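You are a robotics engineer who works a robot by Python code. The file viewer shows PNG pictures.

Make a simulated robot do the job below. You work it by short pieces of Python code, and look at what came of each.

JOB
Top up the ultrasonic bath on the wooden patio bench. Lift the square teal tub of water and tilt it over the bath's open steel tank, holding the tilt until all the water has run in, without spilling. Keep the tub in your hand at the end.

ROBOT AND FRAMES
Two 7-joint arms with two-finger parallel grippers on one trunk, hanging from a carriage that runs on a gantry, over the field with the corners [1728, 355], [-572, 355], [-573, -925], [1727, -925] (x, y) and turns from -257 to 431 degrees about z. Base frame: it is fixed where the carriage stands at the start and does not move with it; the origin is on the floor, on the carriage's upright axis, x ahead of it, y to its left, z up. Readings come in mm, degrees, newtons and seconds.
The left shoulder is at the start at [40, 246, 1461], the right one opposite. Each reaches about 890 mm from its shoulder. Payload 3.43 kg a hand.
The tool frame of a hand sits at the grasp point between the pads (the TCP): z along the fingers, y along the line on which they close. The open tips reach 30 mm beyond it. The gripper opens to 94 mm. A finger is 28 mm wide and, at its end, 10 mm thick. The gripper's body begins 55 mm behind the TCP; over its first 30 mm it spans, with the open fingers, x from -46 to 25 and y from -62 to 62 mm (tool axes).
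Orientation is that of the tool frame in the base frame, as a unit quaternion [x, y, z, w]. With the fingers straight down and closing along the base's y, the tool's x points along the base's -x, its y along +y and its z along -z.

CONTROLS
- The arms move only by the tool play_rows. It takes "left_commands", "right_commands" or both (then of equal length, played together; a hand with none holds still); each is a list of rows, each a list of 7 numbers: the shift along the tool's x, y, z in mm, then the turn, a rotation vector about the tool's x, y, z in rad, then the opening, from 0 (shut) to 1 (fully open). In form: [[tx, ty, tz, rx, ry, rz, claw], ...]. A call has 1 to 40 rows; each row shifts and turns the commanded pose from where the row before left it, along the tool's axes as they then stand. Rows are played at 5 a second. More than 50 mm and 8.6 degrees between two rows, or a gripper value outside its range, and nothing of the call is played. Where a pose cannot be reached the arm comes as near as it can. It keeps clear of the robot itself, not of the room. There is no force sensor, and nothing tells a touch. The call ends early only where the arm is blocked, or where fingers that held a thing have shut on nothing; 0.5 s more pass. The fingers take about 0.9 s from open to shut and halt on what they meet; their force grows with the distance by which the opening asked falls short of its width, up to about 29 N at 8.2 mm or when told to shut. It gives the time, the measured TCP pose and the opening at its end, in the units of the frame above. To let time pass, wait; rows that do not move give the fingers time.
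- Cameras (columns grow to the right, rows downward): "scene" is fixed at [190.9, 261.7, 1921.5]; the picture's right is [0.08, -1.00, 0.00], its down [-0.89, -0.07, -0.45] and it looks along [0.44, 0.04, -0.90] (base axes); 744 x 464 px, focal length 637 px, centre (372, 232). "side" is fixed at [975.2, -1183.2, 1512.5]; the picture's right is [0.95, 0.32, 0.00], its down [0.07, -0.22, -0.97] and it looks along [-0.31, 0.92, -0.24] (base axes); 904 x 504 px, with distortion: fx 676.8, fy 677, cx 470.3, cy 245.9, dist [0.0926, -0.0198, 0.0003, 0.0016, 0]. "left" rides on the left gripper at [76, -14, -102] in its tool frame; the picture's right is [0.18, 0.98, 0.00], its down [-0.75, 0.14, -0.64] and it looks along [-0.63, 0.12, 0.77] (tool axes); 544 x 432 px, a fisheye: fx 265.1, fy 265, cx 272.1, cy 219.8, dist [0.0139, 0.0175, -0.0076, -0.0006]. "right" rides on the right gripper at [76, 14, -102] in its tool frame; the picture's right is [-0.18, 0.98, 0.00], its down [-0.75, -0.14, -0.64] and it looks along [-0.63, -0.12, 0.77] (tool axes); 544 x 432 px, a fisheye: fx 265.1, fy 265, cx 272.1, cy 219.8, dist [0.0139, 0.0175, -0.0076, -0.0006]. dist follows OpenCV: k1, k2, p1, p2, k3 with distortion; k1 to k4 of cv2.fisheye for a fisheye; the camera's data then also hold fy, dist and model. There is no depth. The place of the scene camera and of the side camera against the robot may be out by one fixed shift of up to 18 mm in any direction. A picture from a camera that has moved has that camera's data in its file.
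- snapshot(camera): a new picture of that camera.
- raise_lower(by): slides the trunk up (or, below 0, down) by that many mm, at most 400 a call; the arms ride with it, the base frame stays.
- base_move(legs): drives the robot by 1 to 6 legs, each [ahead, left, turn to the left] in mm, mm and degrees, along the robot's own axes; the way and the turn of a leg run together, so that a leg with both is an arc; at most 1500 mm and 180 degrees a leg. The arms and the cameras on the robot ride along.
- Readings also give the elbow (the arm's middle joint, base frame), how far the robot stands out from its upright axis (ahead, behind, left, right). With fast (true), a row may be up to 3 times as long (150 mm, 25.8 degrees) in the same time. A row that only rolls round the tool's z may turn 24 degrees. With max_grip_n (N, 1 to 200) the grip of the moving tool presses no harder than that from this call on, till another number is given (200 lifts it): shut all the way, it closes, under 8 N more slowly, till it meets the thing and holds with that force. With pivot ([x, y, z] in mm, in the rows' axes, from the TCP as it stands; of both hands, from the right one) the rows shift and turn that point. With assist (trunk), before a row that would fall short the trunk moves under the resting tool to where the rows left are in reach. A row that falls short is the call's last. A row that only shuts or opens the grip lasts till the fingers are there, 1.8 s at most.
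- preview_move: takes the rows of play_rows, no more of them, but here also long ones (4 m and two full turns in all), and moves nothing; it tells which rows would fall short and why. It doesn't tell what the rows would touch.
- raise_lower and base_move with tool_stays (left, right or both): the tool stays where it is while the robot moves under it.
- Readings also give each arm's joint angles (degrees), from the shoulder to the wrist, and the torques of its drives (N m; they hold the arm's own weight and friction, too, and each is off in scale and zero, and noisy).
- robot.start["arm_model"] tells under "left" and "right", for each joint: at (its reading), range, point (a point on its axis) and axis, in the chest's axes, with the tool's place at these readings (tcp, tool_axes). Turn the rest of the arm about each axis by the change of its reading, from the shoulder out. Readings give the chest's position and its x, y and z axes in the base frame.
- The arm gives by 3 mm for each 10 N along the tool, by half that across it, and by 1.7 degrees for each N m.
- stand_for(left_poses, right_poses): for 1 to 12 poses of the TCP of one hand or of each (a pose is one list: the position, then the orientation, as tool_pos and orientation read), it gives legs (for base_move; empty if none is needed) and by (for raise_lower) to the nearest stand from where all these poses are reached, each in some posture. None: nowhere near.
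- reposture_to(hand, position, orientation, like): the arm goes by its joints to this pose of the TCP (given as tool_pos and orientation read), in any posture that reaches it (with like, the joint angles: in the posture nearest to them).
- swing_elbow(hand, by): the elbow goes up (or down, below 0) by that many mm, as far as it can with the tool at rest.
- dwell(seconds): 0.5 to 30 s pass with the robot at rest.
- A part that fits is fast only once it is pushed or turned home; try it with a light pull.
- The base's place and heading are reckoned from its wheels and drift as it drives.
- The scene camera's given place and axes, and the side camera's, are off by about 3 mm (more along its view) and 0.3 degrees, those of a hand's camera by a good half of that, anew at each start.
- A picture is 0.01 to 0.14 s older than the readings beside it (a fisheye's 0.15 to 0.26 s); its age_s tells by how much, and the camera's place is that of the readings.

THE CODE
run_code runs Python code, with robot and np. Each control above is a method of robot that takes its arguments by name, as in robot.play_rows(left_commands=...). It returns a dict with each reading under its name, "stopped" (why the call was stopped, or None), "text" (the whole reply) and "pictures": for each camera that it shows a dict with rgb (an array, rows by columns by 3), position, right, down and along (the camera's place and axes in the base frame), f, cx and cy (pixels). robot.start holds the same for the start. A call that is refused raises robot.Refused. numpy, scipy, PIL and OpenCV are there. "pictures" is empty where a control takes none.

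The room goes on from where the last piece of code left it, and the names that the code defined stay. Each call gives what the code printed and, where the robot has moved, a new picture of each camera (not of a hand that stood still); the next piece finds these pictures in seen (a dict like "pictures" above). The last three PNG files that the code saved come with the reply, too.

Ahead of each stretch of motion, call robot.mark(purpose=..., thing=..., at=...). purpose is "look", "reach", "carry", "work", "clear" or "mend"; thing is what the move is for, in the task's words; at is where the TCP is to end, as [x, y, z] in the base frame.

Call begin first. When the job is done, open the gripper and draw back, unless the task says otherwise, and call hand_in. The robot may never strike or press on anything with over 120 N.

Request:
begin()

```text
The code runs in /workdir/runs/start0.
clock: 0.0
left_tool_pos: [265.6, 379.8, 999.9]
left_orientation: [0.0, 1.0, 0.0, -0.001]
left_gripper_width: 94.3
left_joint angles: [-22.5, -1.2, 18.2, 124.9, 24.2, -104.4, -40.8]
left_joint torques: [2.6, 2.13, 0.76, 7.8, 0.01, 0.02, 0.04]
left_elbow: [-60.8, 248.8, 1135.3]
right_tool_pos: [462.6, 34.9, 1314.9]
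right_orientation: [0.0, 1.0, 0.0, 0.0]
right_gripper_width: 94.1
right_joint angles: [133.5, -2.6, -125.0, 93.8, -49.9, 41.1, -172.5]
right_joint torques: [13.79, 5.14, 5.95, -4.07, 0.06, -0.12, 0.07]
right_elbow: [298.6, -202.1, 1683.1]
trunk travel left (down, up): [-614.0, 167.0]
robot x, y, heading: [-0.8, 1.5, 0.1]
stands out: [509.0, 132.0, 441.0, 313.0]
chest position: [0.2, -0.9, 1459.6]
chest axes: [[1.0, 0.0, 0.0], [0.0, 1.0, 0.0], [0.0, 0.0, 1.0]]
at 0 s; pictures: scene, right, left, side
```

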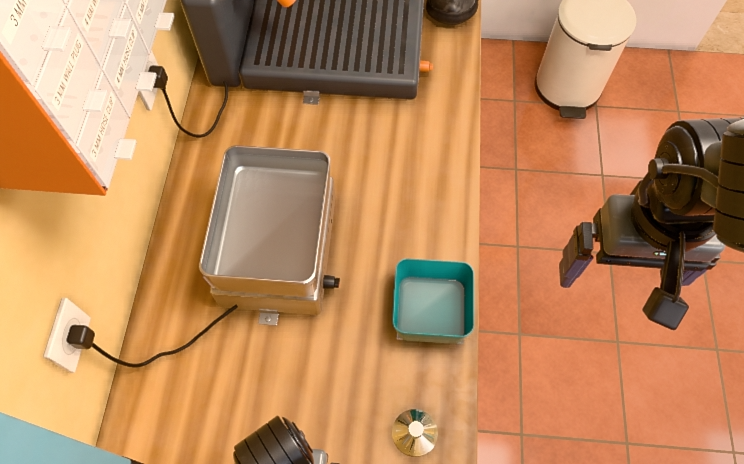

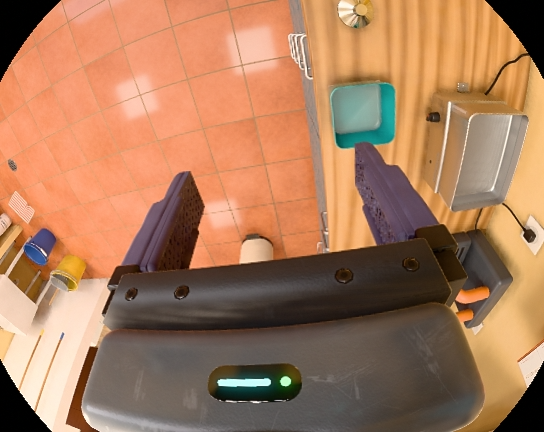

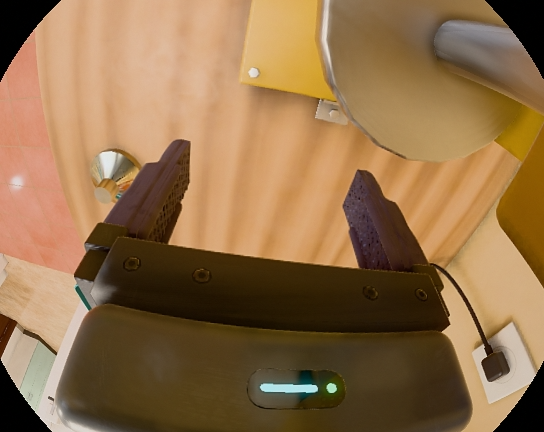

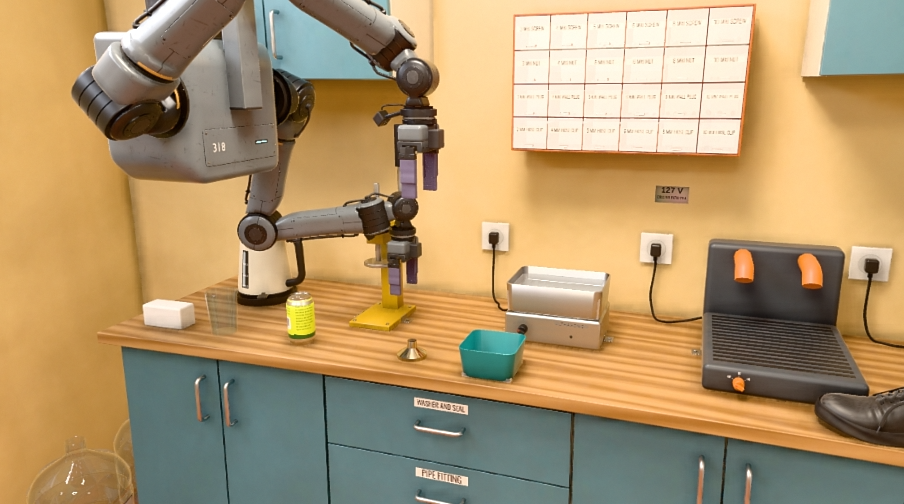

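```python
import cv2, json
from PIL import Image
print(robot.start.keys())
P=robot.start['pictures']
for k,v in P.items():
    print(k,{a:(b if a!='rgb' else b.shape) for a,b in v.items()})
print(json.dumps(robot.start['arm_model']))
def crop(img,x0,y0,x1,y1,s,name,grid=True):
    c=cv2.resize(img[y0:y1,x0:x1],None,fx=s,fy=s,interpolation=cv2.INTER_CUBIC)
    c=np.ascontiguousarray(c)
    if grid:
        st=10 if (x1-x0)<200 else 20
        for x in range((x0//st+1)*st,x1,st):
            X=int((x-x0+.5)*s); cv2.line(c,(X,0),(X,8),(0,0,255),1); cv2.putText(c,str(x),(X-12,20),0,.35,(0,0,255),1)
        for y in range((y0//st+1)*st,y1,st):
            Y=int((y-y0+.5)*s); cv2.line(c,(0,Y),(8,Y),(0,0,255),1); cv2.putText(c,str(y),(10,Y+4),0,.35,(0,0,255),1)
    Image.fromarray(c).save(name)
crop(P['scene']['rgb'],375,245,495,355,8,'a.png')
crop(P['side']['rgb'],445,315,540,395,10,'b.png')
crop(P['right']['rgb'],315,65,415,165,9,'c.png')
```

```text
dict_keys(['stopped', 'text', 'clock', 'left_tool_pos', 'left_orientation', 'left_gripper_width', 'left_joint angles', 'left_joint torques', 'left_elbow', 'right_tool_pos', 'right_orientation', 'right_gripper_width', 'right_joint angles', 'right_joint torques', 'right_elbow', 'trunk travel left (down, up)', 'robot x, y, heading', 'stands out', 'chest position', 'chest axes', 'pictures', 'arm_model'])
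scene {'position': array([ 190.9,  261.7, 1921.5]), 'right': array([ 0.0829, -0.9966,  0.    ]), 'down': array([-0.8921, -0.0742, -0.4457]), 'along': array([ 0.4441,  0.0369, -0.8952]), 'f': 637.4, 'cx': 372.0, 'cy': 232.0, 'age_s': 0.111, 'rgb': (464, 744, 3)}
right {'position': array([ 385.5,   48.9, 1417. ]), 'right': array([ 1.844e-01,  9.828e-01, -3.000e-04]), 'down': array([ 0.7533, -0.1411,  0.6423]), 'along': array([ 0.6312, -0.1187, -0.7664]), 'f': 265.1, 'cx': 272.1, 'cy': 219.8, 'fy': 265.0, 'dist': array([ 0.0139,  0.0175, -0.0076, -0.0006]), 'model': 'fisheye', 'age_s': 0.208, 'rgb': (432, 544, 3)}
left {'position': array([ 188.7,  365.1, 1102.5]), 'right': array([-1.832e-01,  9.831e-01, -5.000e-04]), 'down': array([0.7525, 0.1405, 0.6435]), 'along': array([ 0.6326,  0.1174, -0.7655]), 'f': 265.1, 'cx': 272.1, 'cy': 219.8, 'fy': 265.0, 'dist': array([ 0.0139,  0.0175, -0.0076, -0.0006]), 'model': 'fisheye', 'age_s': 0.215, 'rgb': (432, 544, 3)}
side {'position': array([  975.2, -1183.2,  1512.5]), 'right': array([0.948 , 0.3181, 0.    ]), 'down': array([ 0.0749, -0.2231, -0.9719]), 'along': array([-0.3092,  0.9214, -0.2354]), 'f': 676.8, 'cx': 470.3, 'cy': 245.9, 'fy': 677.0, 'dist': array([ 0.0926, -0.0198,  0.0003,  0.0016,  0.    ]), 'model': 'radial', 'age_s': 0.1, 'rgb': (504, 904, 3)}
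{"left": {"at": [-22.49, -1.17, 18.19, 124.93, 24.18, -104.35, -40.81], "range": [[-66.0, 170.0], [-23.0, 147.0], [-147.0, 147.0], [2.0, 144.0], [-84.0, 84.0], [-115.0, 115.0], [-172.0, 172.0]], "point": [[40.0, 173.2, 0.0], [40.0, 246.2, 0.0], [1.1, 244.1, -93.9], [-62.2, 249.0, -324.5], [208.7, 329.8, -290.8], [266.1, 379.3, -271.4], [266.1, 379.3, -326.4]], "axis": [[0.0, -1.0, 0.0], [0.9239, 0.0, -0.3826], [0.3825, 0.0204, 0.9237], [0.2958, -0.9498, -0.1015], [-0.1876, -0.162, 0.9688], [0.6536, -0.7569, 0.0], [0.0, 0.0, 1.0]], "slides": [false, false, false, false, false, false, false], "tcp": [266.1, 379.3, -461.4], "tool_axes": [[-1.0, -0.0001, 0.0], [-0.0001, 1.0, 0.0], [0.0, 0.0, -1.0]]}, "right": {"at": [133.53, -2.58, -124.97, 93.77, -49.89, 41.11, -172.46], "range": [[-66.0, 170.0], [-23.0, 147.0], [-147.0, 147.0], [2.0, 144.0], [-84.0, 84.0], [-115.0, 115.0], [-172.0, 172.0]], "point": [[40.0, -173.2, 0.0], [40.0, -246.2, 0.0], [113.6, -241.6, 70.0], [296.9, -205.3, 219.4], [410.7, 28.1, 102.6], [461.6, 34.9, 43.7], [461.6, 34.9, -11.3]], "axis": [[0.0, -1.0, 0.0], [0.6888, 0.0, -0.725], [0.7242, 0.0451, 0.6881], [-0.5832, 0.5726, 0.5763], [0.7469, 0.0989, 0.6576], [-0.1313, 0.9913, 0.0001], [0.0001, 0.0001, -1.0]], "slides": [false, false, false, false, false, false, false], "tcp": [461.6, 34.9, -146.3], "tool_axes": [[-1.0, 0.0, -0.0001], [0.0, 1.0, 0.0001], [0.0001, 0.0001, -1.0]]}}
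at 0 s; pictures: a.png, b.png, c.png
```

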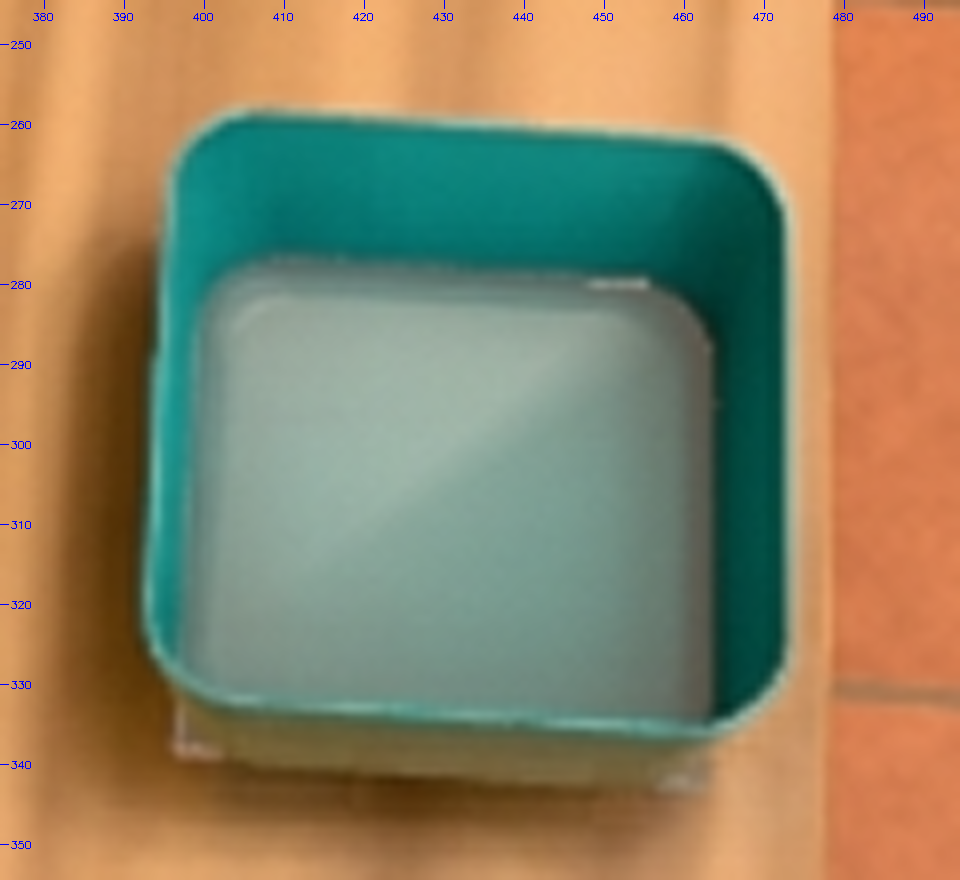

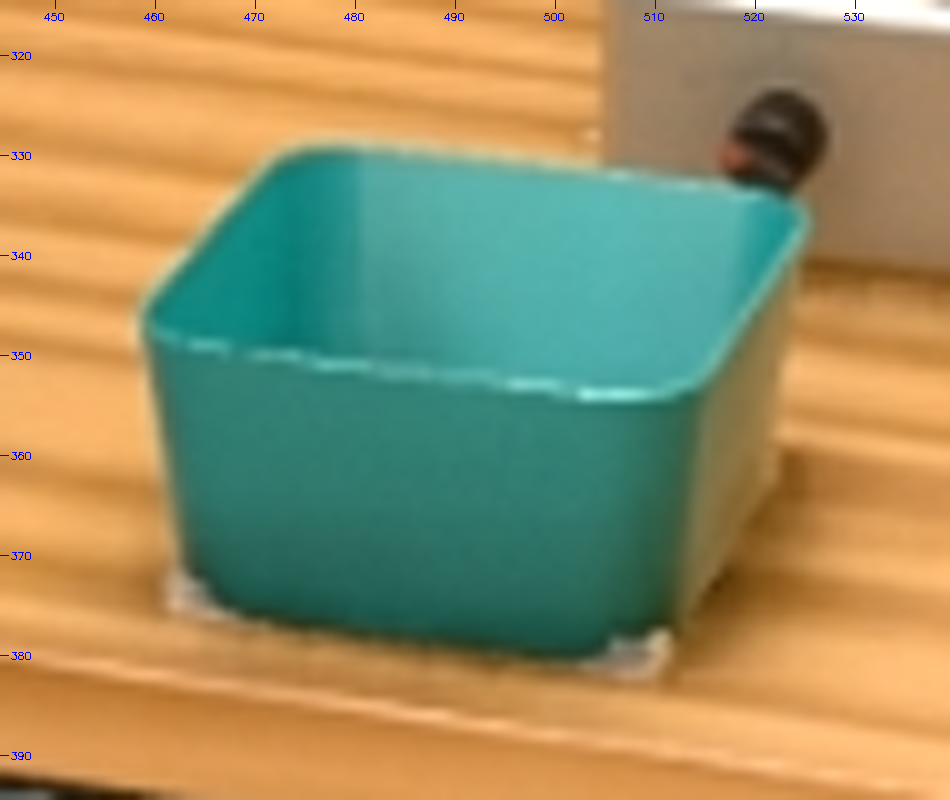

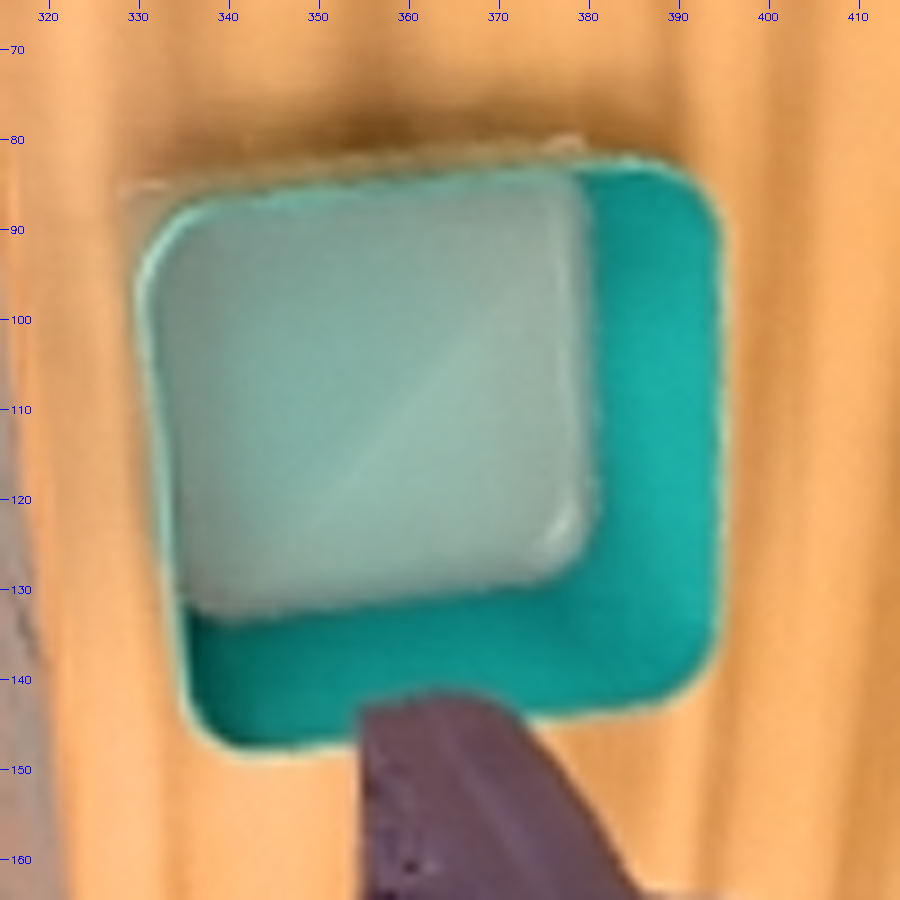

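```python
crop(P['scene']['rgb'],180,130,360,335,5,'a.png')
crop(P['side']['rgb'],490,250,630,360,8,'b.png')
crop(P['right']['rgb'],410,70,544,225,6,'c.png')
```

```text
at 0 s; pictures: a.png, b.png, c.png
```

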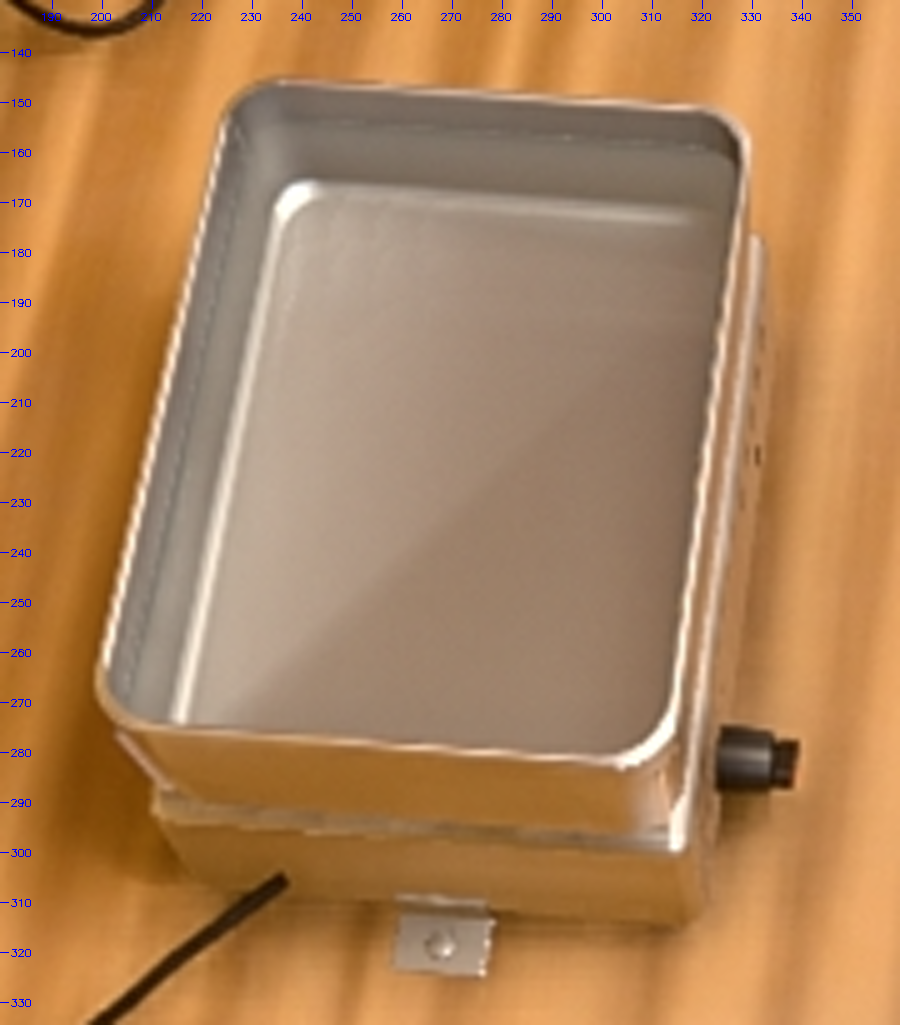

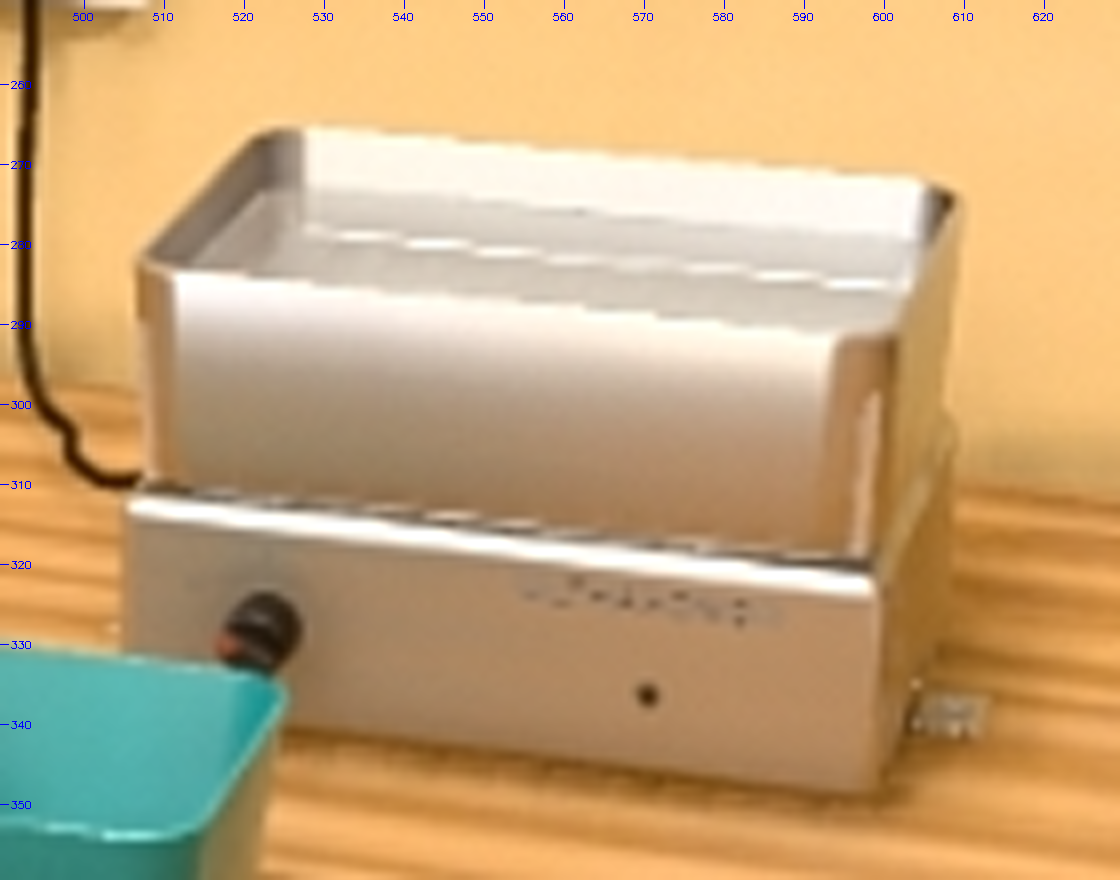

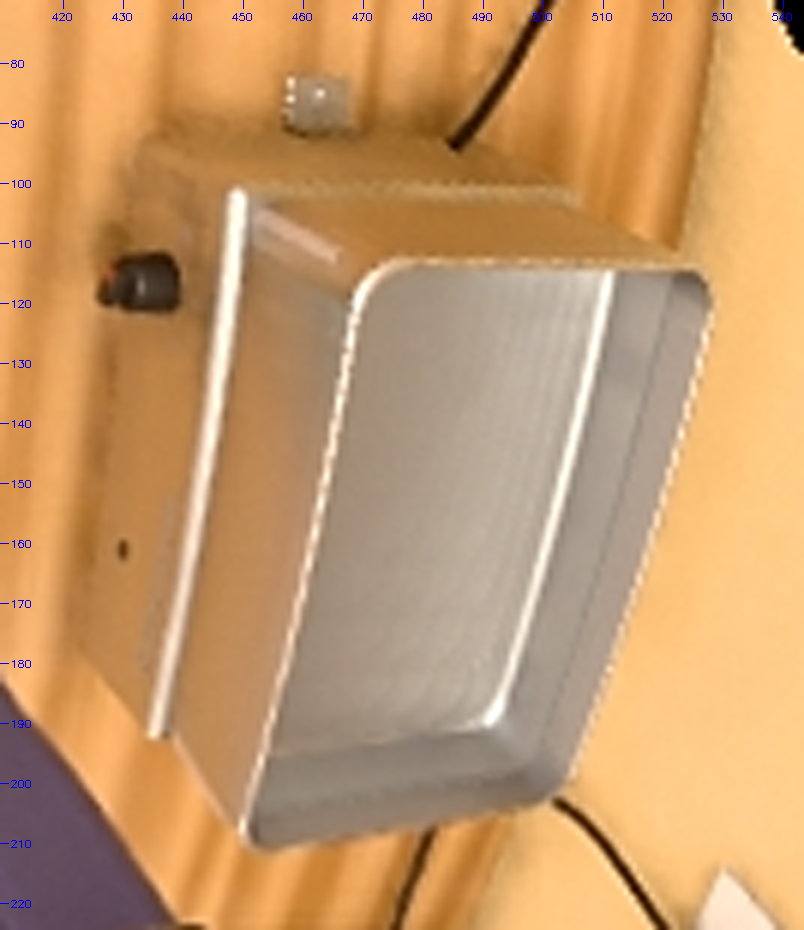

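```python
from scipy.optimize import least_squares
from scipy.spatial.transform import Rotation as Rot
def Kof(c): return np.array([[c['f'],0,c['cx']],[0,c.get('fy',c['f']),c['cy']],[0,0,1.]])
def rays(c,uv):
    uv=np.array(uv,float).reshape(-1,1,2); K=Kof(c)
    m=c.get('model')
    if m=='fisheye': n=cv2.fisheye.undistortPoints(uv,K,np.array(c['dist'],float))
    elif m=='radial': n=cv2.undistortPoints(uv,K,np.array(c['dist'],float))
    else: n=cv2.undistortPoints(uv,K,None)
    n=n.reshape(-1,2)
    d=n[:,:1]*c['right']+n[:,1:]*c['down']+c['along']
    return d/np.linalg.norm(d,axis=1,keepdims=True)
def proj(c,X,off=np.zeros(3)):
    X=np.array(X,float).reshape(-1,3)-(c['position']+off)
    Y=np.stack([X@c['right'],X@c['down'],X@c['along']],1).reshape(-1,1,3); K=Kof(c); m=c.get('model')
    if m=='fisheye': u,_=cv2.fisheye.projectPoints(Y,np.zeros(3),np.zeros(3),K,np.array(c['dist'],float))
    else: u,_=cv2.projectPoints(Y,np.zeros(3),np.zeros(3),K,np.array(c['dist'],float) if m=='radial' else None)
    return u.reshape(-1,2)
def onz(c,uv,z,off=np.zeros(3)):
    d=rays(c,uv); p=c['position']+off
    return p+d*((z-p[2])/d[:,2:3])
def tri(obs):
    A=np.zeros((3,3));b=np.zeros(3);L=[]
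    for c,uv,*o in obs:
        d=rays(c,uv)[0];M=np.eye(3)-np.outer(d,d);p=c['position']+(o[0] if o else 0);A+=M;b+=M@p;L.append((M,p))
    x=np.linalg.solve(A,b)
    return x.round(1),[round(float(np.linalg.norm(M@(x-p))),1) for M,p in L]
def un(pts,x0,y0,s): return np.array(pts,float)/s+[x0-.5,y0-.5]
tub={'scene':un([(270,110),(400,118),(550,129),(700,139),(765,170),(787,230),(789,400),(790,620),(768,702),(690,733),(550,723),(400,713),(240,703),(170,673),(147,600),(157,400),(170,210),(200,135)],375,245,8),
'side':un([(320,146),(450,158),(600,173),(740,188),(806,215),(770,290),(730,355),(690,387),(620,395),(450,377),(300,360),(190,344),(143,320),(190,258),(250,190)],445,315,10),
'right':un([(230,200),(400,181),(600,163),(690,178),(722,240),(725,420),(720,640),(690,695),(600,716),(320,750),(250,753),(195,722),(170,560),(150,390),(143,290),(170,228)],315,65,9)}
bath={'scene':un([(290,80),(500,94),(700,107),(738,125),(748,165),(712,420),(676,700),(660,743),(615,763),(400,747),(160,729),(115,712),(102,675),(160,400),(222,130),(245,92)],180,130,5),
'side':un([(300,127),(600,152),(910,177),(960,197),(930,262),(897,325),(850,338),(500,303),(180,273),(138,260),(200,192),(255,137)],490,250,8),
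'right':un([(410,263),(550,266),(670,266),(703,275),(712,305),(655,520),(572,770),(545,800),(400,828),(270,852),(245,830),(310,560),(358,300),(375,273)],410,70,6)}
def sdf(xy,cx,cy,a,hx,hy,r):
    c,s=np.cos(a),np.sin(a); d=xy-[cx,cy]; q=np.abs(np.stack([d[:,0]*c+d[:,1]*s,-d[:,0]*s+d[:,1]*c],1))-[hx-r,hy-r]
    return np.linalg.norm(np.maximum(q,0),axis=1)+np.minimum(q.max(1),0)-r
def rr(cx,cy,z,a,hx,hy,r,n=12,m=30):
    pts=[]
    for k,(sx,sy) in enumerate([(1,1),(-1,1),(-1,-1),(1,-1)]):
        t=np.linspace(0,np.pi/2,n)+k*np.pi/2
        pts.append(np.stack([sx*(hx-r)+r*np.cos(t),sy*(hy-r)+r*np.sin(t)],1))
    out=[]
    for k in range(4):
        out.append(pts[k]); out.append(np.linspace(pts[k][-1],pts[(k+1)%4][0],m)[1:-1])
    p=np.vstack(out); c,s=np.cos(a),np.sin(a)
    return np.stack([cx+c*p[:,0]-s*p[:,1],cy+s*p[:,0]+c*p[:,1],np.full(len(p),z)],1)
def pdist(poly,q):
    A=poly;B=np.roll(poly,-1,0);D=B-A;res=[]
    for p in q:
        t=np.clip(((p-A)*D).sum(1)/((D*D).sum(1)+1e-12),0,1);e=p-A-t[:,None]*D;n=np.linalg.norm(e,axis=1);i=n.argmin()
        res.append(n[i]*np.sign(D[i,0]*e[i,1]-D[i,1]*e[i,0]))
    return np.array(res)
def fit(mode):
    def f(x):
        r=[]
        offs={'scene':x[14:17],'side':x[17:20] if mode=='sep' else x[14:17],'right':np.zeros(3)}
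        for obs,p in((tub,x[:7]),(bath,x[7:14])):
            X=rr(*p)
            for k in obs: r.append(pdist(proj(P[k],X,offs[k]),obs[k]))
        r.append(x[14:]/(20 if mode!='none' else .01))
        return np.concatenate(r)
    x0=np.r_[560,190,930,0,65,65,15,700,490,1000,0,120,90,15,np.zeros(6)]
    s=least_squares(f,x0,x_scale=[1,1,1,.01,1,1,1]*2+[1]*6)
    np.set_printoptions(suppress=True,precision=3,linewidth=150)
    print(mode,np.sqrt(np.mean(s.fun**2)));print(s.x[:7]);print(s.x[7:14]);print(s.x[14:]); return s.x
for m in('none','same','sep'): X_=fit(m)
```

```text
none 1.7940752487285396
[564.694 192.696 944.092   0.005  64.329  63.195  16.765]
[ 659.391  468.426 1021.376    0.003  119.372   87.676   15.513]
[-0.002 -0.    -0.001  0.     0.     0.   ]
same 0.25889614757428797
[564.472 198.691 926.496   0.015  64.616  64.374  19.439]
[ 657.843  475.12  1007.099    0.001  117.998   88.261   17.75 ]
[ -2.753   6.418 -18.536   0.      0.      0.   ]
sep 0.2660822944694761
[565.8   199.793 922.862   0.015  65.116  64.854  19.61 ]
[ 659.848  478.251 1004.125    0.001  118.901   88.908   17.878]
[ -4.298   8.    -14.898   2.243  -3.806 -17.393]
at 0 s; pictures: none, as the robot has not moved
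```

```python
X_=fit('same'); OFF=X_[14:17].copy(); TUB=X_[:7].copy(); BATH=X_[7:14].copy()
sc,sd,rc,lc=P['scene'],P['side'],P['right'],P['left']
print('screw',tri([(sc,(267.3,318.5),OFF),(rc,(462.5,85.5))]))
print('led',tri([(sc,(331,220.5),OFF),(rc,(430,161.2)),(sd,(570.5,336.3),OFF)]))
print('knob',tri([(sc,(338.5,282),OFF),(rc,(426.5,117)),(sd,(521,330),OFF)]))
print('funnel top',tri([(sc,(416.5,429),OFF),(rc,(356,9)),(sd,(411.5,340),OFF)]))
print('tub bottom corner -x -y',tri([(sc,(462.8,343.3),OFF),(sd,(461.5,375.3),OFF),(rc,(328,85.5))]))
print('drawer box low near-left corner',tri([(sc,(105,194),OFF),(sd,(512,149.5),OFF)]))
for z in (845,850,855,860):
    print(z,'tub corners scene',onz(sc,[(396.3,338.6),(462.8,343.3)],z,OFF).round(0).tolist(),'side',onz(sd,[(461.5,375.3),(511,382)],z,OFF).round(0).tolist())
    print('  bath base', onz(sc,[(318,315)],z,OFF).round(0).tolist(), onz(sd,[(599,348.5),(525,340.5)],z,OFF).round(0).tolist(), onz(rc,[(432,93),(422,177)],z).round(0).tolist())
    print('  bench edge',onz(sc,[(478,330),(480,30)],z,OFF).round(0).tolist(),onz(sd,[(450,380.7),(535,392.3)],z,OFF).round(0).tolist(), 'wall',onz(sc,[(96,445),(185,105)],z,OFF).round(0).tolist())
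for z in (860,865,870,875,880):
    print(z,'water',onz(sc,[(430,277.3),(463.8,310),(398.3,300)],z,OFF).round(0).tolist(),onz(rc,[(380.8,105),(358,131.5)],z).round(0).tolist())
crop(P['side']['rgb'],60,0,620,420,2,'a.png',False)
crop(P['scene']['rgb'],0,0,744,464,2,'b.png',False)
```

```text
same 0.25889614757428797
[564.472 198.691 926.496   0.015  64.616  64.374  19.439]
[ 657.843  475.12  1007.099    0.001  117.998   88.261   17.75 ]
[ -2.753   6.418 -18.536   0.      0.      0.   ]
screw (array([525.4, 476.2, 858.5]), [0.9, 0.9])
led (array([707.8, 384.8, 887.7]), [0.9, 0.2, 0.8])
knob (array([588.2, 357.4, 897.3]), [1.0, 2.3, 1.8])
funnel top (array([358.1, 211.1, 896.8]), [2.9, 4.1, 2.0])
tub bottom corner -x -y (array([509.6, 142. , 860.3]), [0.4, 0.5, 0.7])
drawer box low near-left corner (array([ 500.2,  577.3, 1318.1]), [0.6, 0.6])
845 tub corners scene [[513.0, 253.0, 845.0], [514.0, 140.0, 845.0]] side [[498.0, 173.0, 845.0], [614.0, 175.0, 845.0]]
  bath base [[544.0, 392.0, 845.0]] [[770.0, 434.0, 845.0], [583.0, 426.0, 845.0]] [[547.0, 397.0, 845.0], [782.0, 393.0, 845.0]]
  bench edge [[540.0, 114.0, 845.0], [1228.0, 116.0, 845.0]] [[483.0, 138.0, 845.0], [676.0, 143.0, 845.0]] wall [[300.0, 718.0, 845.0], [972.0, 720.0, 845.0]]
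850 tub corners scene [[512.0, 253.0, 850.0], [513.0, 140.0, 850.0]] side [[502.0, 163.0, 850.0], [617.0, 165.0, 850.0]]
  bath base [[543.0, 391.0, 850.0]] [[772.0, 422.0, 850.0], [586.0, 414.0, 850.0]] [[545.0, 394.0, 850.0], [778.0, 390.0, 850.0]]
  bench edge [[539.0, 115.0, 850.0], [1223.0, 117.0, 850.0]] [[487.0, 128.0, 850.0], [678.0, 133.0, 850.0]] wall [[299.0, 716.0, 850.0], [968.0, 717.0, 850.0]]
855 tub corners scene [[510.0, 254.0, 855.0], [511.0, 141.0, 855.0]] side [[506.0, 152.0, 855.0], [619.0, 155.0, 855.0]]
  bath base [[541.0, 391.0, 855.0]] [[774.0, 410.0, 855.0], [589.0, 401.0, 855.0]] [[544.0, 391.0, 855.0], [775.0, 387.0, 855.0]]
  bench edge [[537.0, 116.0, 855.0], [1218.0, 117.0, 855.0]] [[491.0, 118.0, 855.0], [681.0, 122.0, 855.0]] wall [[299.0, 713.0, 855.0], [965.0, 715.0, 855.0]]
860 tub corners scene [[509.0, 254.0, 860.0], [510.0, 142.0, 860.0]] side [[509.0, 142.0, 860.0], [622.0, 144.0, 860.0]]
  bath base [[539.0, 390.0, 860.0]] [[775.0, 397.0, 860.0], [592.0, 389.0, 860.0]] [[543.0, 388.0, 860.0], [771.0, 384.0, 860.0]]
  bench edge [[535.0, 116.0, 860.0], [1213.0, 118.0, 860.0]] [[495.0, 108.0, 860.0], [683.0, 112.0, 860.0]] wall [[298.0, 711.0, 860.0], [961.0, 713.0, 860.0]]
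860 water [[625.0, 202.0, 860.0], [569.0, 141.0, 860.0], [578.0, 255.0, 860.0]] [[565.0, 258.0, 860.0], [624.0, 202.0, 860.0]]
865 water [[623.0, 202.0, 865.0], [567.0, 142.0, 865.0], [576.0, 255.0, 865.0]] [[563.0, 256.0, 865.0], [621.0, 201.0, 865.0]]
870 water [[621.0, 202.0, 870.0], [565.0, 142.0, 870.0], [574.0, 255.0, 870.0]] [[562.0, 254.0, 870.0], [619.0, 199.0, 870.0]]
875 water [[619.0, 203.0, 875.0], [564.0, 143.0, 875.0], [572.0, 255.0, 875.0]] [[560.0, 252.0, 875.0], [617.0, 198.0, 875.0]]
880 water [[617.0, 203.0, 880.0], [562.0, 143.0, 880.0], [570.0, 255.0, 880.0]] [[559.0, 250.0, 880.0], [615.0, 197.0, 880.0]]
at 0 s; pictures: a.png, b.png
```

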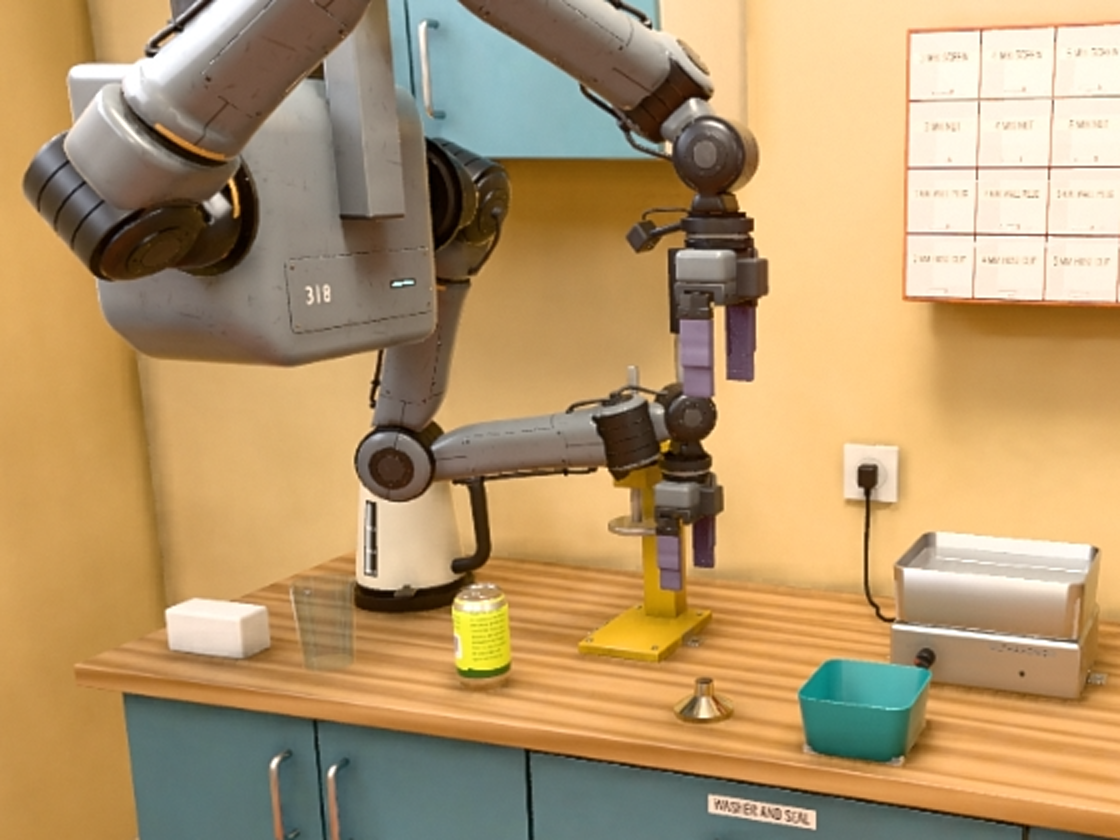

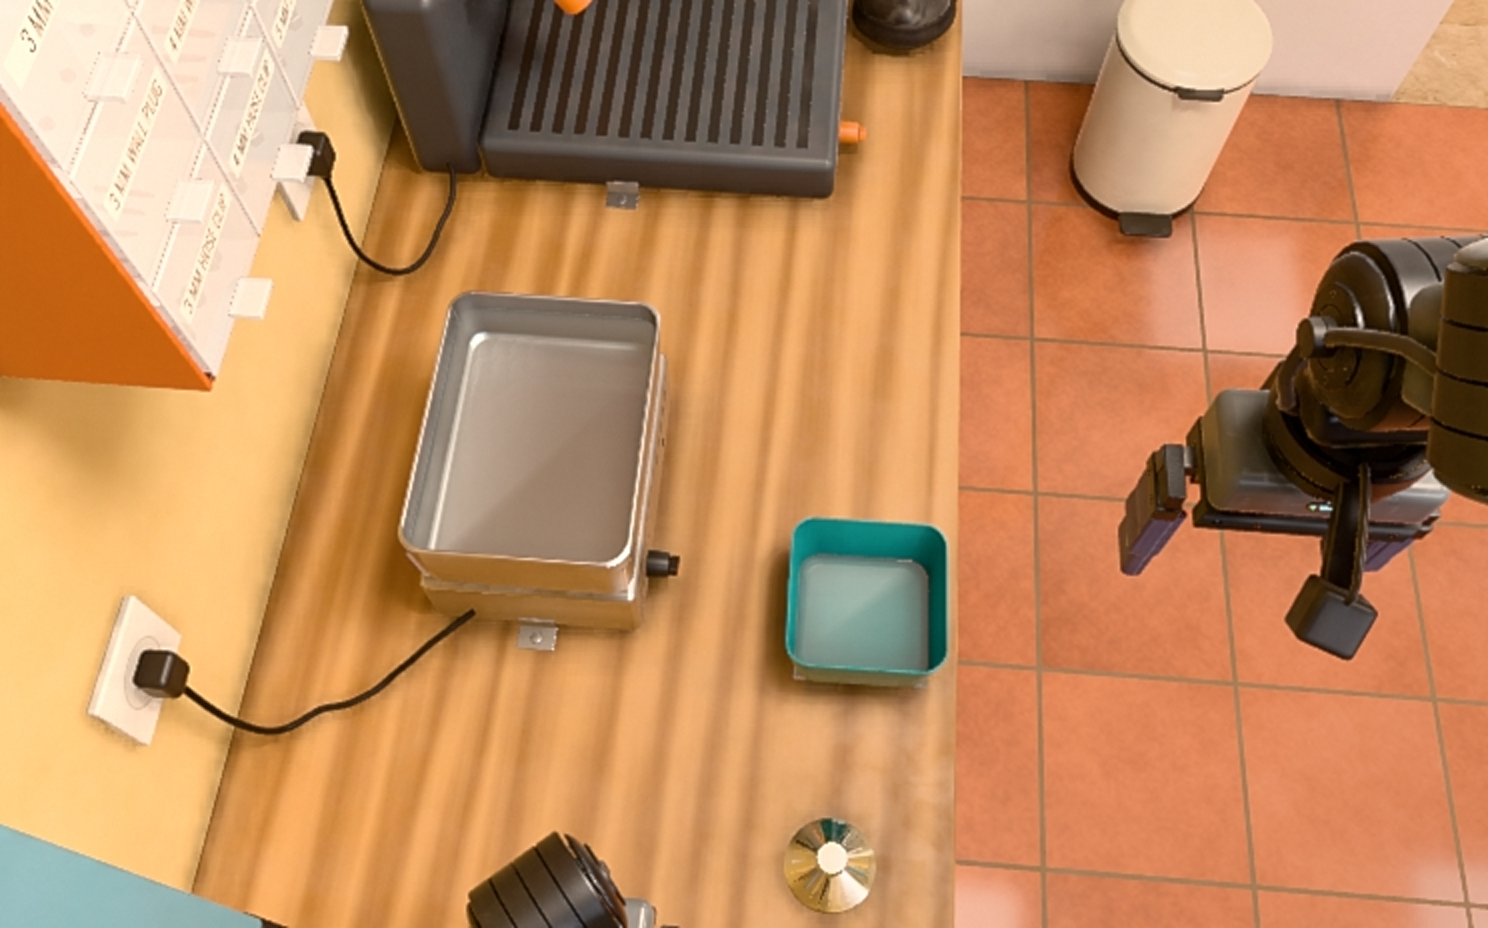

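```python
def Rx(d): return Rot.from_euler('x',d,degrees=True)
def Ry(d): return Rot.from_euler('y',d,degrees=True)
def Rz(d): return Rot.from_euler('z',d,degrees=True)
DOWN=Rot.from_quat([0,1,0,0])
def grasp_pose(T,phi=30,draft=7,depth=13,dx=-4):
    Y=Rz(np.degrees(T[3]))
    R=Y*Rx(-draft)*Ry(-phi)*DOWN
    p=T[:3]+Y.apply([dx,T[5]-depth*np.tan(np.radians(draft)),-depth])
    return p,R
pg,Rg=grasp_pose(TUB); print(pg,Rg.as_matrix().T)
def rows_from(p,R,poses):
    rows=[]
    for q,S,g in poses:
        rows.append([*map(float,R.inv().apply(q-p)),*map(float,(R.inv()*S).as_rotvec()),float(g)]); p,R=q,S
    return rows
lip0=TUB[:3]+Rz(np.degrees(TUB[3])).apply([0,-TUB[5],0])
def tcp_for(lip,th):
    W=Rx(th); return np.array(lip,float)+W.apply(pg-lip0),W*Rg
p0=np.array(robot.start['left_tool_pos']);R0=Rot.from_quat(robot.start['left_orientation'])
pre=pg-75*Rg.apply([0,0,1])
way=[(pre,Rg,.45),(pg,Rg,.45)]
for lip,th in [(lip0+[0,0,100],0),((590,240,1105),0),((640,400,1100),18),((655,478,1072),45),((655,478,1055),60),((655,478,1042),80),((655,478,1040),95),((655,478,1040),110)]:
    way.append((*tcp_for(lip,th),.45))
r=robot.preview_move(left_commands=rows_from(p0,R0,way)); print(r)
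# own kinematics
AM=robot.start['arm_model']['left']; CH=np.array(robot.start['chest position'])
def fk(q):
    R=np.eye(3);t=np.zeros(3);pts=[];ax=[]
    for i in range(7):
        p=R@np.array(AM['point'][i])+t;a=R@np.array(AM['axis'][i]);a/=np.linalg.norm(a);pts.append(p+CH);ax.append(a)
        M=Rot.from_rotvec(a*np.radians(q[i]-AM['at'][i])).as_matrix();R=M@R;t=M@(t-p)+p
    return R@np.array(AM['tcp'])+t+CH,Rot.from_matrix(R@np.array(AM['tool_axes']).T),np.array(pts),np.array(ax)
def track(q,p,R):
    q=np.array(q,float)
    for it in range(400):
        c,S,pts,ax=fk(q);e=np.r_[(p-c)/1000,(R*S.inv()).as_rotvec()*.3]
        if np.linalg.norm(e)<1e-4:break
        e*=min(1,.005/np.linalg.norm(e))
        J=np.vstack([np.cross(ax,(c-pts)/1000).T,ax.T*.3])
        q+=np.degrees(J.T@np.linalg.solve(J@J.T+1e-5*np.eye(6),e))
    return q
q=AM['at']
for p,R,g in way:
    q=track(q,p,R);c,S,pts,ax=fk(q);print(p.round(0),q.round(0),'elbow',pts[3].round(0),'wrist',pts[5].round(0))
print('stand screw',tri([(lc,(333,114)),(sd,(408.5,321),OFF)]))
print('stand base corner',onz(lc,[(241,81)],868),onz(sd,[(388,327)],868,OFF))
for y in (430,470,510):
    for nm,uv in (('top',(376,183)),('disc',(376,263))):
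        d=rays(sd,uv)[0];p=sd['position']+OFF;print(nm,(p+d*(y-p[1])/d[1]).round(0),end=' ')
    print()
print('disc',tri([(lc,(440,42)),(sd,(377,262),OFF)]))
crop(P['side']['rgb'],330,160,450,340,6,'a.png')
```

```text
[559.559 261.404 913.496] [[-0.865 -0.074 -0.496]
 [-0.014  0.992 -0.122]
 [ 0.501 -0.098 -0.86 ]]
{'stopped': None, 'text': "left hand would fall short: row 1, 2, 3, 4 (row 1: the arm would meet the robot's body; short by 125.0 mm and 13.0 degrees; another posture of the arm reaches the last pose; with assist the robot looks for a place from which the rows are in reach)", 'left hand would fall short': "row 1, 2, 3, 4 (row 1: the arm would meet the robot's body; short by 125.0 mm and 13.0 degrees; another posture of the arm reaches the last pose; with assist the robot looks for a place from which the rows are in reach)", 'pictures': {}}
[522. 269. 978.] [  8. -25.  27.  99.  17. -69. -45.] elbow [ 111.  115. 1154.] wrist [ 427.  287. 1141.]
[560. 261. 913.] [ 15. -23.  33.  81.  11. -58. -43.] elbow [ 147.  127. 1159.] wrist [ 464.  280. 1077.]
[ 560.  261. 1013.] [ 12. -20.  20.  96.  24. -73. -44.] elbow [ 137.  138. 1152.] wrist [ 464.  280. 1177.]
[ 584.  367. 1092.] [ 23. -10.  27.  96.  22. -87. -46.] elbow [ 198.  198. 1162.] wrist [ 489.  386. 1255.]
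[ 634.  525. 1127.] [ 33.   7.  27.  78.  17. -78. -49.] elbow [ 247.  303. 1196.] wrist [ 539.  492. 1288.]
[ 649.  577. 1153.] [ 30.  21.   5.  74.  27. -65. -48.] elbow [ 223.  371. 1201.] wrist [ 554.  475. 1281.]
[ 649.  553. 1159.] [ 29.  28. -16.  75.  43. -61. -49.] elbow [ 213.  397. 1209.] wrist [ 554.  421. 1256.]
[ 649.  513. 1165.] [ 35.  29. -41.  67.  68. -54. -59.] elbow [ 235.  392. 1222.] wrist [ 554.  355. 1212.]
[ 649.  480. 1168.] [ 38.  24. -51.  57.  80. -44. -66.] elbow [ 253.  361. 1221.] wrist [ 554.  316. 1172.]
[ 649.  447. 1164.] [ 41.  17. -58.  41.  86. -33. -66.] elbow [ 270.  316. 1219.] wrist [ 554.  287. 1126.]
stand screw (array([251.9, 436.3, 856. ]), [0.5, 0.5])
stand base corner [[234.52  346.387 868.   ]] [[232.96  347.655 868.   ]]
top [ 171.  430. 1234.] disc [ 163.  430. 1015.] 
top [ 151.  470. 1227.] disc [ 142.  470. 1003.] 
top [ 131.  510. 1221.] disc [122. 510. 991.] 
disc (array([ 174.7,  414.1, 1022.8]), [0.9, 0.9])
at 0 s; pictures: scene, side, a.png
```

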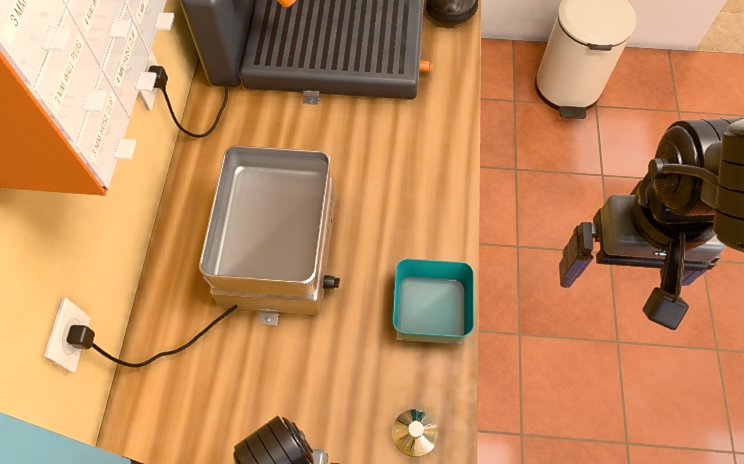

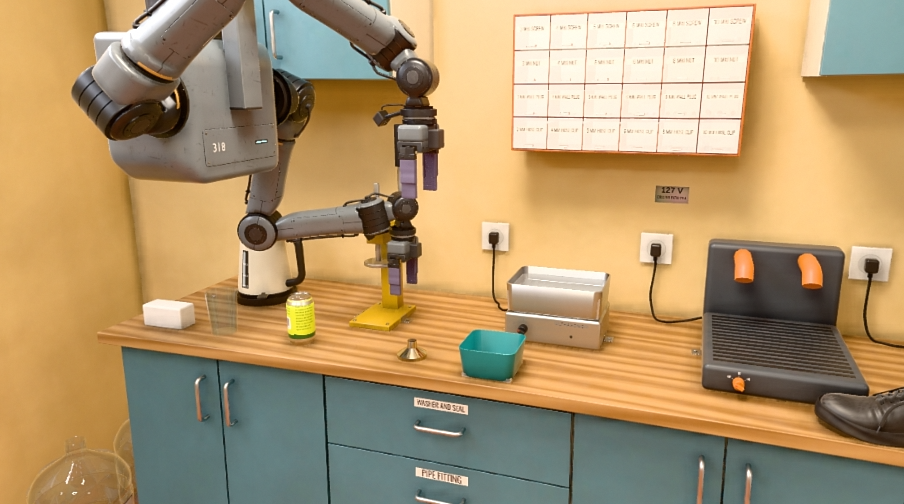

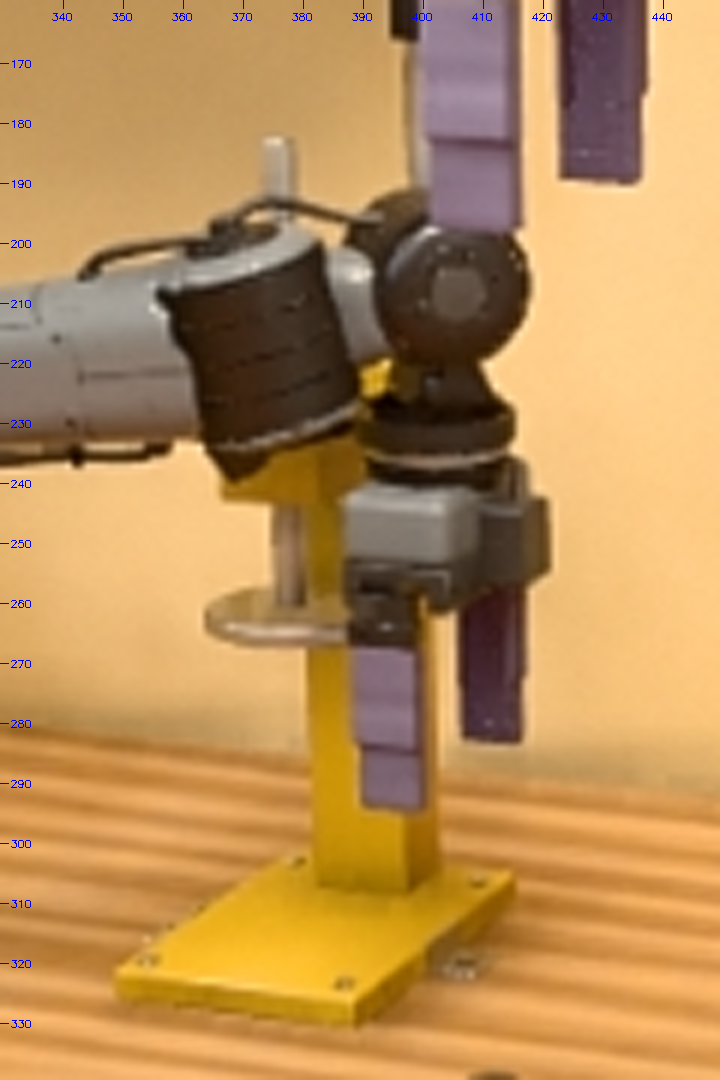

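```python
LIM=np.array(AM['range'])
def segd(a,b,c):
    t=np.clip((c-a)@(b-a)/((b-a)@(b-a)),0,1);return np.linalg.norm(a+t*(b-a)-c)
def mkway(phi):
    global pg,Rg
    pg,Rg=grasp_pose(TUB,phi=phi)
    pre=pg-75*Rg.apply([0,0,1]);way=[(pre,Rg,.45),(pg,Rg,.45)]
    for lip,th in [(lip0+[0,0,100],0),((590,230,1105),0),((640,400,1100),18),((650,478,1072),45),((650,478,1055),60),((650,478,1042),80),((650,478,1040),95),((650,478,1040),110)]:
        way.append((*tcp_for(lip,th),.45))
    return way
for phi in (30,35):
  way=mkway(phi)
  for b in [(80,-120,0),(80,-180,0),(140,-120,0),(140,-180,0),(140,-240,0),(200,-180,0),(200,-180,12),(260,-200,25)]:
    B=Rz(b[2]).inv();o=np.array([b[0],b[1],0]);q=AM['at'];Q=[];D=[];E=[]
    for p,R,g in way:
        q=track(q,B.apply(p-o),B*R);pts=B.inv().apply(fk(q)[2])+o;Q.append(q);E.append(pts[3])
        D.append(min(segd(pts[3][:2],pts[4][:2],np.array([175,414])),segd(pts[3][:2],pts[1][:2],np.array([175,414]))))
    Q=np.array(Q);print(phi,b,'min',Q.min(0).round(0),'max',Q.max(0).round(0),'press',round(min(D)),'elbow z',round(np.array(E)[:,2].min()))
```

```text
30 (80, -120, 0) min [ 14. -29.  -4.  75.  12. -96. -86.] max [ 36.  17.  66. 106.  60.  -1. -67.] press 196 elbow z 1149
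30 (80, -180, 0) min [ 15. -22.  11.  65.  14. -96. -89.] max [ 42.  20.  72. 100.  46.   6. -72.] press 254 elbow z 1150
30 (140, -120, 0) min [   3.  -35.   10.   89.   14. -101.  -96.] max [ 31.  10.  79. 114.  49.   5. -73.] press 250 elbow z 1125
30 (140, -180, 0) min [   8.  -26.   26.   77.   17. -102.  -99.] max [ 37.  15.  81. 109.  32.   8. -78.] press 295 elbow z 1129
30 (140, -240, 0) min [  13.  -16.   37.   62.   13. -102. -101.] max [ 43.  24.  82. 102.  27.  10. -82.] press 310 elbow z 1137
30 (200, -180, 0) min [   7.  -27.   45.   86.   12. -107. -110.] max [ 35.  13.  90. 116.  33.   9. -84.] press 332 elbow z 1128
30 (200, -180, 12) min [   7.  -31.   15.   79.   16. -103. -100.] max [ 37.   8.  70. 110.  32.   8. -77.] press 296 elbow z 1127
30 (260, -200, 25) min [   8.  -32.    8.   74.   13. -103. -101.] max [ 41.   3.  57. 108.  25.   9. -77.] press 305 elbow z 1129
35 (80, -120, 0) min [ 11. -35.  15.  79.   6. -93. -99.] max [ 39.  10.  80. 107.  38.   8. -74.] press 246 elbow z 1134
35 (80, -180, 0) min [  15.  -25.   28.   67.   10.  -94. -102.] max [ 44.  16.  84. 102.  26.  10. -78.] press 270 elbow z 1142
35 (140, -120, 0) min [   7.  -38.   33.   90.   10.  -98. -110.] max [ 42.   4.  97. 115.  31.  10. -81.] press 282 elbow z 1128
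35 (140, -180, 0) min [  13.  -27.   46.   78.    7. -100. -113.] max [ 41.  12.  95. 110.  30.   9. -85.] press 312 elbow z 1135
35 (140, -240, 0) min [  19.  -17.   54.   64.   -1. -100. -114.] max [ 45.  21.  93. 103.  28.   9. -88.] press 315 elbow z 1144
35 (200, -180, 0) min [  20.  -28.   64.   87.  -16. -106. -122.] max [ 44.  10. 103. 116.  34.   6. -91.] press 328 elbow z 1153
35 (200, -180, 12) min [  11.  -35.   35.   80.    5. -100. -114.] max [ 40.   3.  85. 111.  28.   9. -84.] press 315 elbow z 1136
35 (260, -200, 25) min [  11.  -36.   28.   75.   -1. -101. -115.] max [ 43.  -2.  72. 109.  25.   8. -85.] press 318 elbow z 1139
at 0 s; pictures: none, as the robot has not moved
```

```python
for phi in (30,):
  way=mkway(phi)
  for b in [(40,-120,0),(40,-180,0),(80,-120,0),(80,-180,0),(80,-220,0),(110,-200,0),(140,-120,0),(140,-180,0),(140,-240,0),(200,-240,0),(200,-300,0)]:
    B=Rz(b[2]).inv();o=np.array([b[0],b[1],0])
    r=robot.preview_move(left_commands=rows_from(p0,R0,[(B.apply(p-o),B*R,g) for p,R,g in way])); print(phi,b,r['text'])
print(robot.stand_for(left_poses=[[*map(float,p),*map(float,R.as_quat())] for p,R,g in way]))
```

```text
30 (40, -120, 0) left hand would fall short: row 1, 2, 3, 4 (row 1: the arm would meet the robot's body; short by 89.0 mm and 12.0 degrees; another posture of the arm reaches the last pose; with assist the robot looks for a place from which the rows are in reach)
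30 (40, -180, 0) left hand would fall short: row 1, 2, 3 (row 1: the arm would meet the robot's body; short by 80.0 mm and 10.0 degrees; another posture of the arm reaches the last pose; with assist the robot looks for a place from which the rows are in reach)
30 (80, -120, 0) left hand would fall short: row 1, 2, 3, 4 (row 1: the arm would meet the robot's body; short by 74.0 mm and 13.0 degrees; another posture of the arm reaches the last pose; with assist the robot looks for a place from which the rows are in reach)
30 (80, -180, 0) left hand would fall short: row 1, 2, 3 (row 1: the arm would meet the robot's body; short by 70.0 mm and 12.0 degrees; another posture of the arm reaches the last pose; with assist the robot looks for a place from which the rows are in reach)
30 (80, -220, 0) every row is in reach
30 (110, -200, 0) left hand would fall short: row 1 (row 1: the arm would meet the robot's body; short by 53.0 mm and 10.0 degrees; another posture of the arm reaches the last pose; with assist the robot looks for a place from which the rows are in reach)
30 (140, -120, 0) left hand would fall short: row 1, 2, 3, 4 (row 1: the arm would meet the robot's body; short by 55.0 mm and 15.0 degrees; another posture of the arm reaches the last pose; with assist the robot looks for a place from which the rows are in reach)
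30 (140, -180, 0) left hand would fall short: row 1, 2, 3 (row 1: the arm would meet the robot's body; short by 56.0 mm and 13.0 degrees; another posture of the arm reaches the last pose; with assist the robot looks for a place from which the rows are in reach)
30 (140, -240, 0) every row is in reach
30 (200, -240, 0) every row is in reach
30 (200, -300, 0) every row is in reach
{'stopped': None, 'text': 'legs: []\nby: -100.0', 'legs': [], 'by': -100.0, 'pictures': {}}
at 0 s; pictures: scene, side
```

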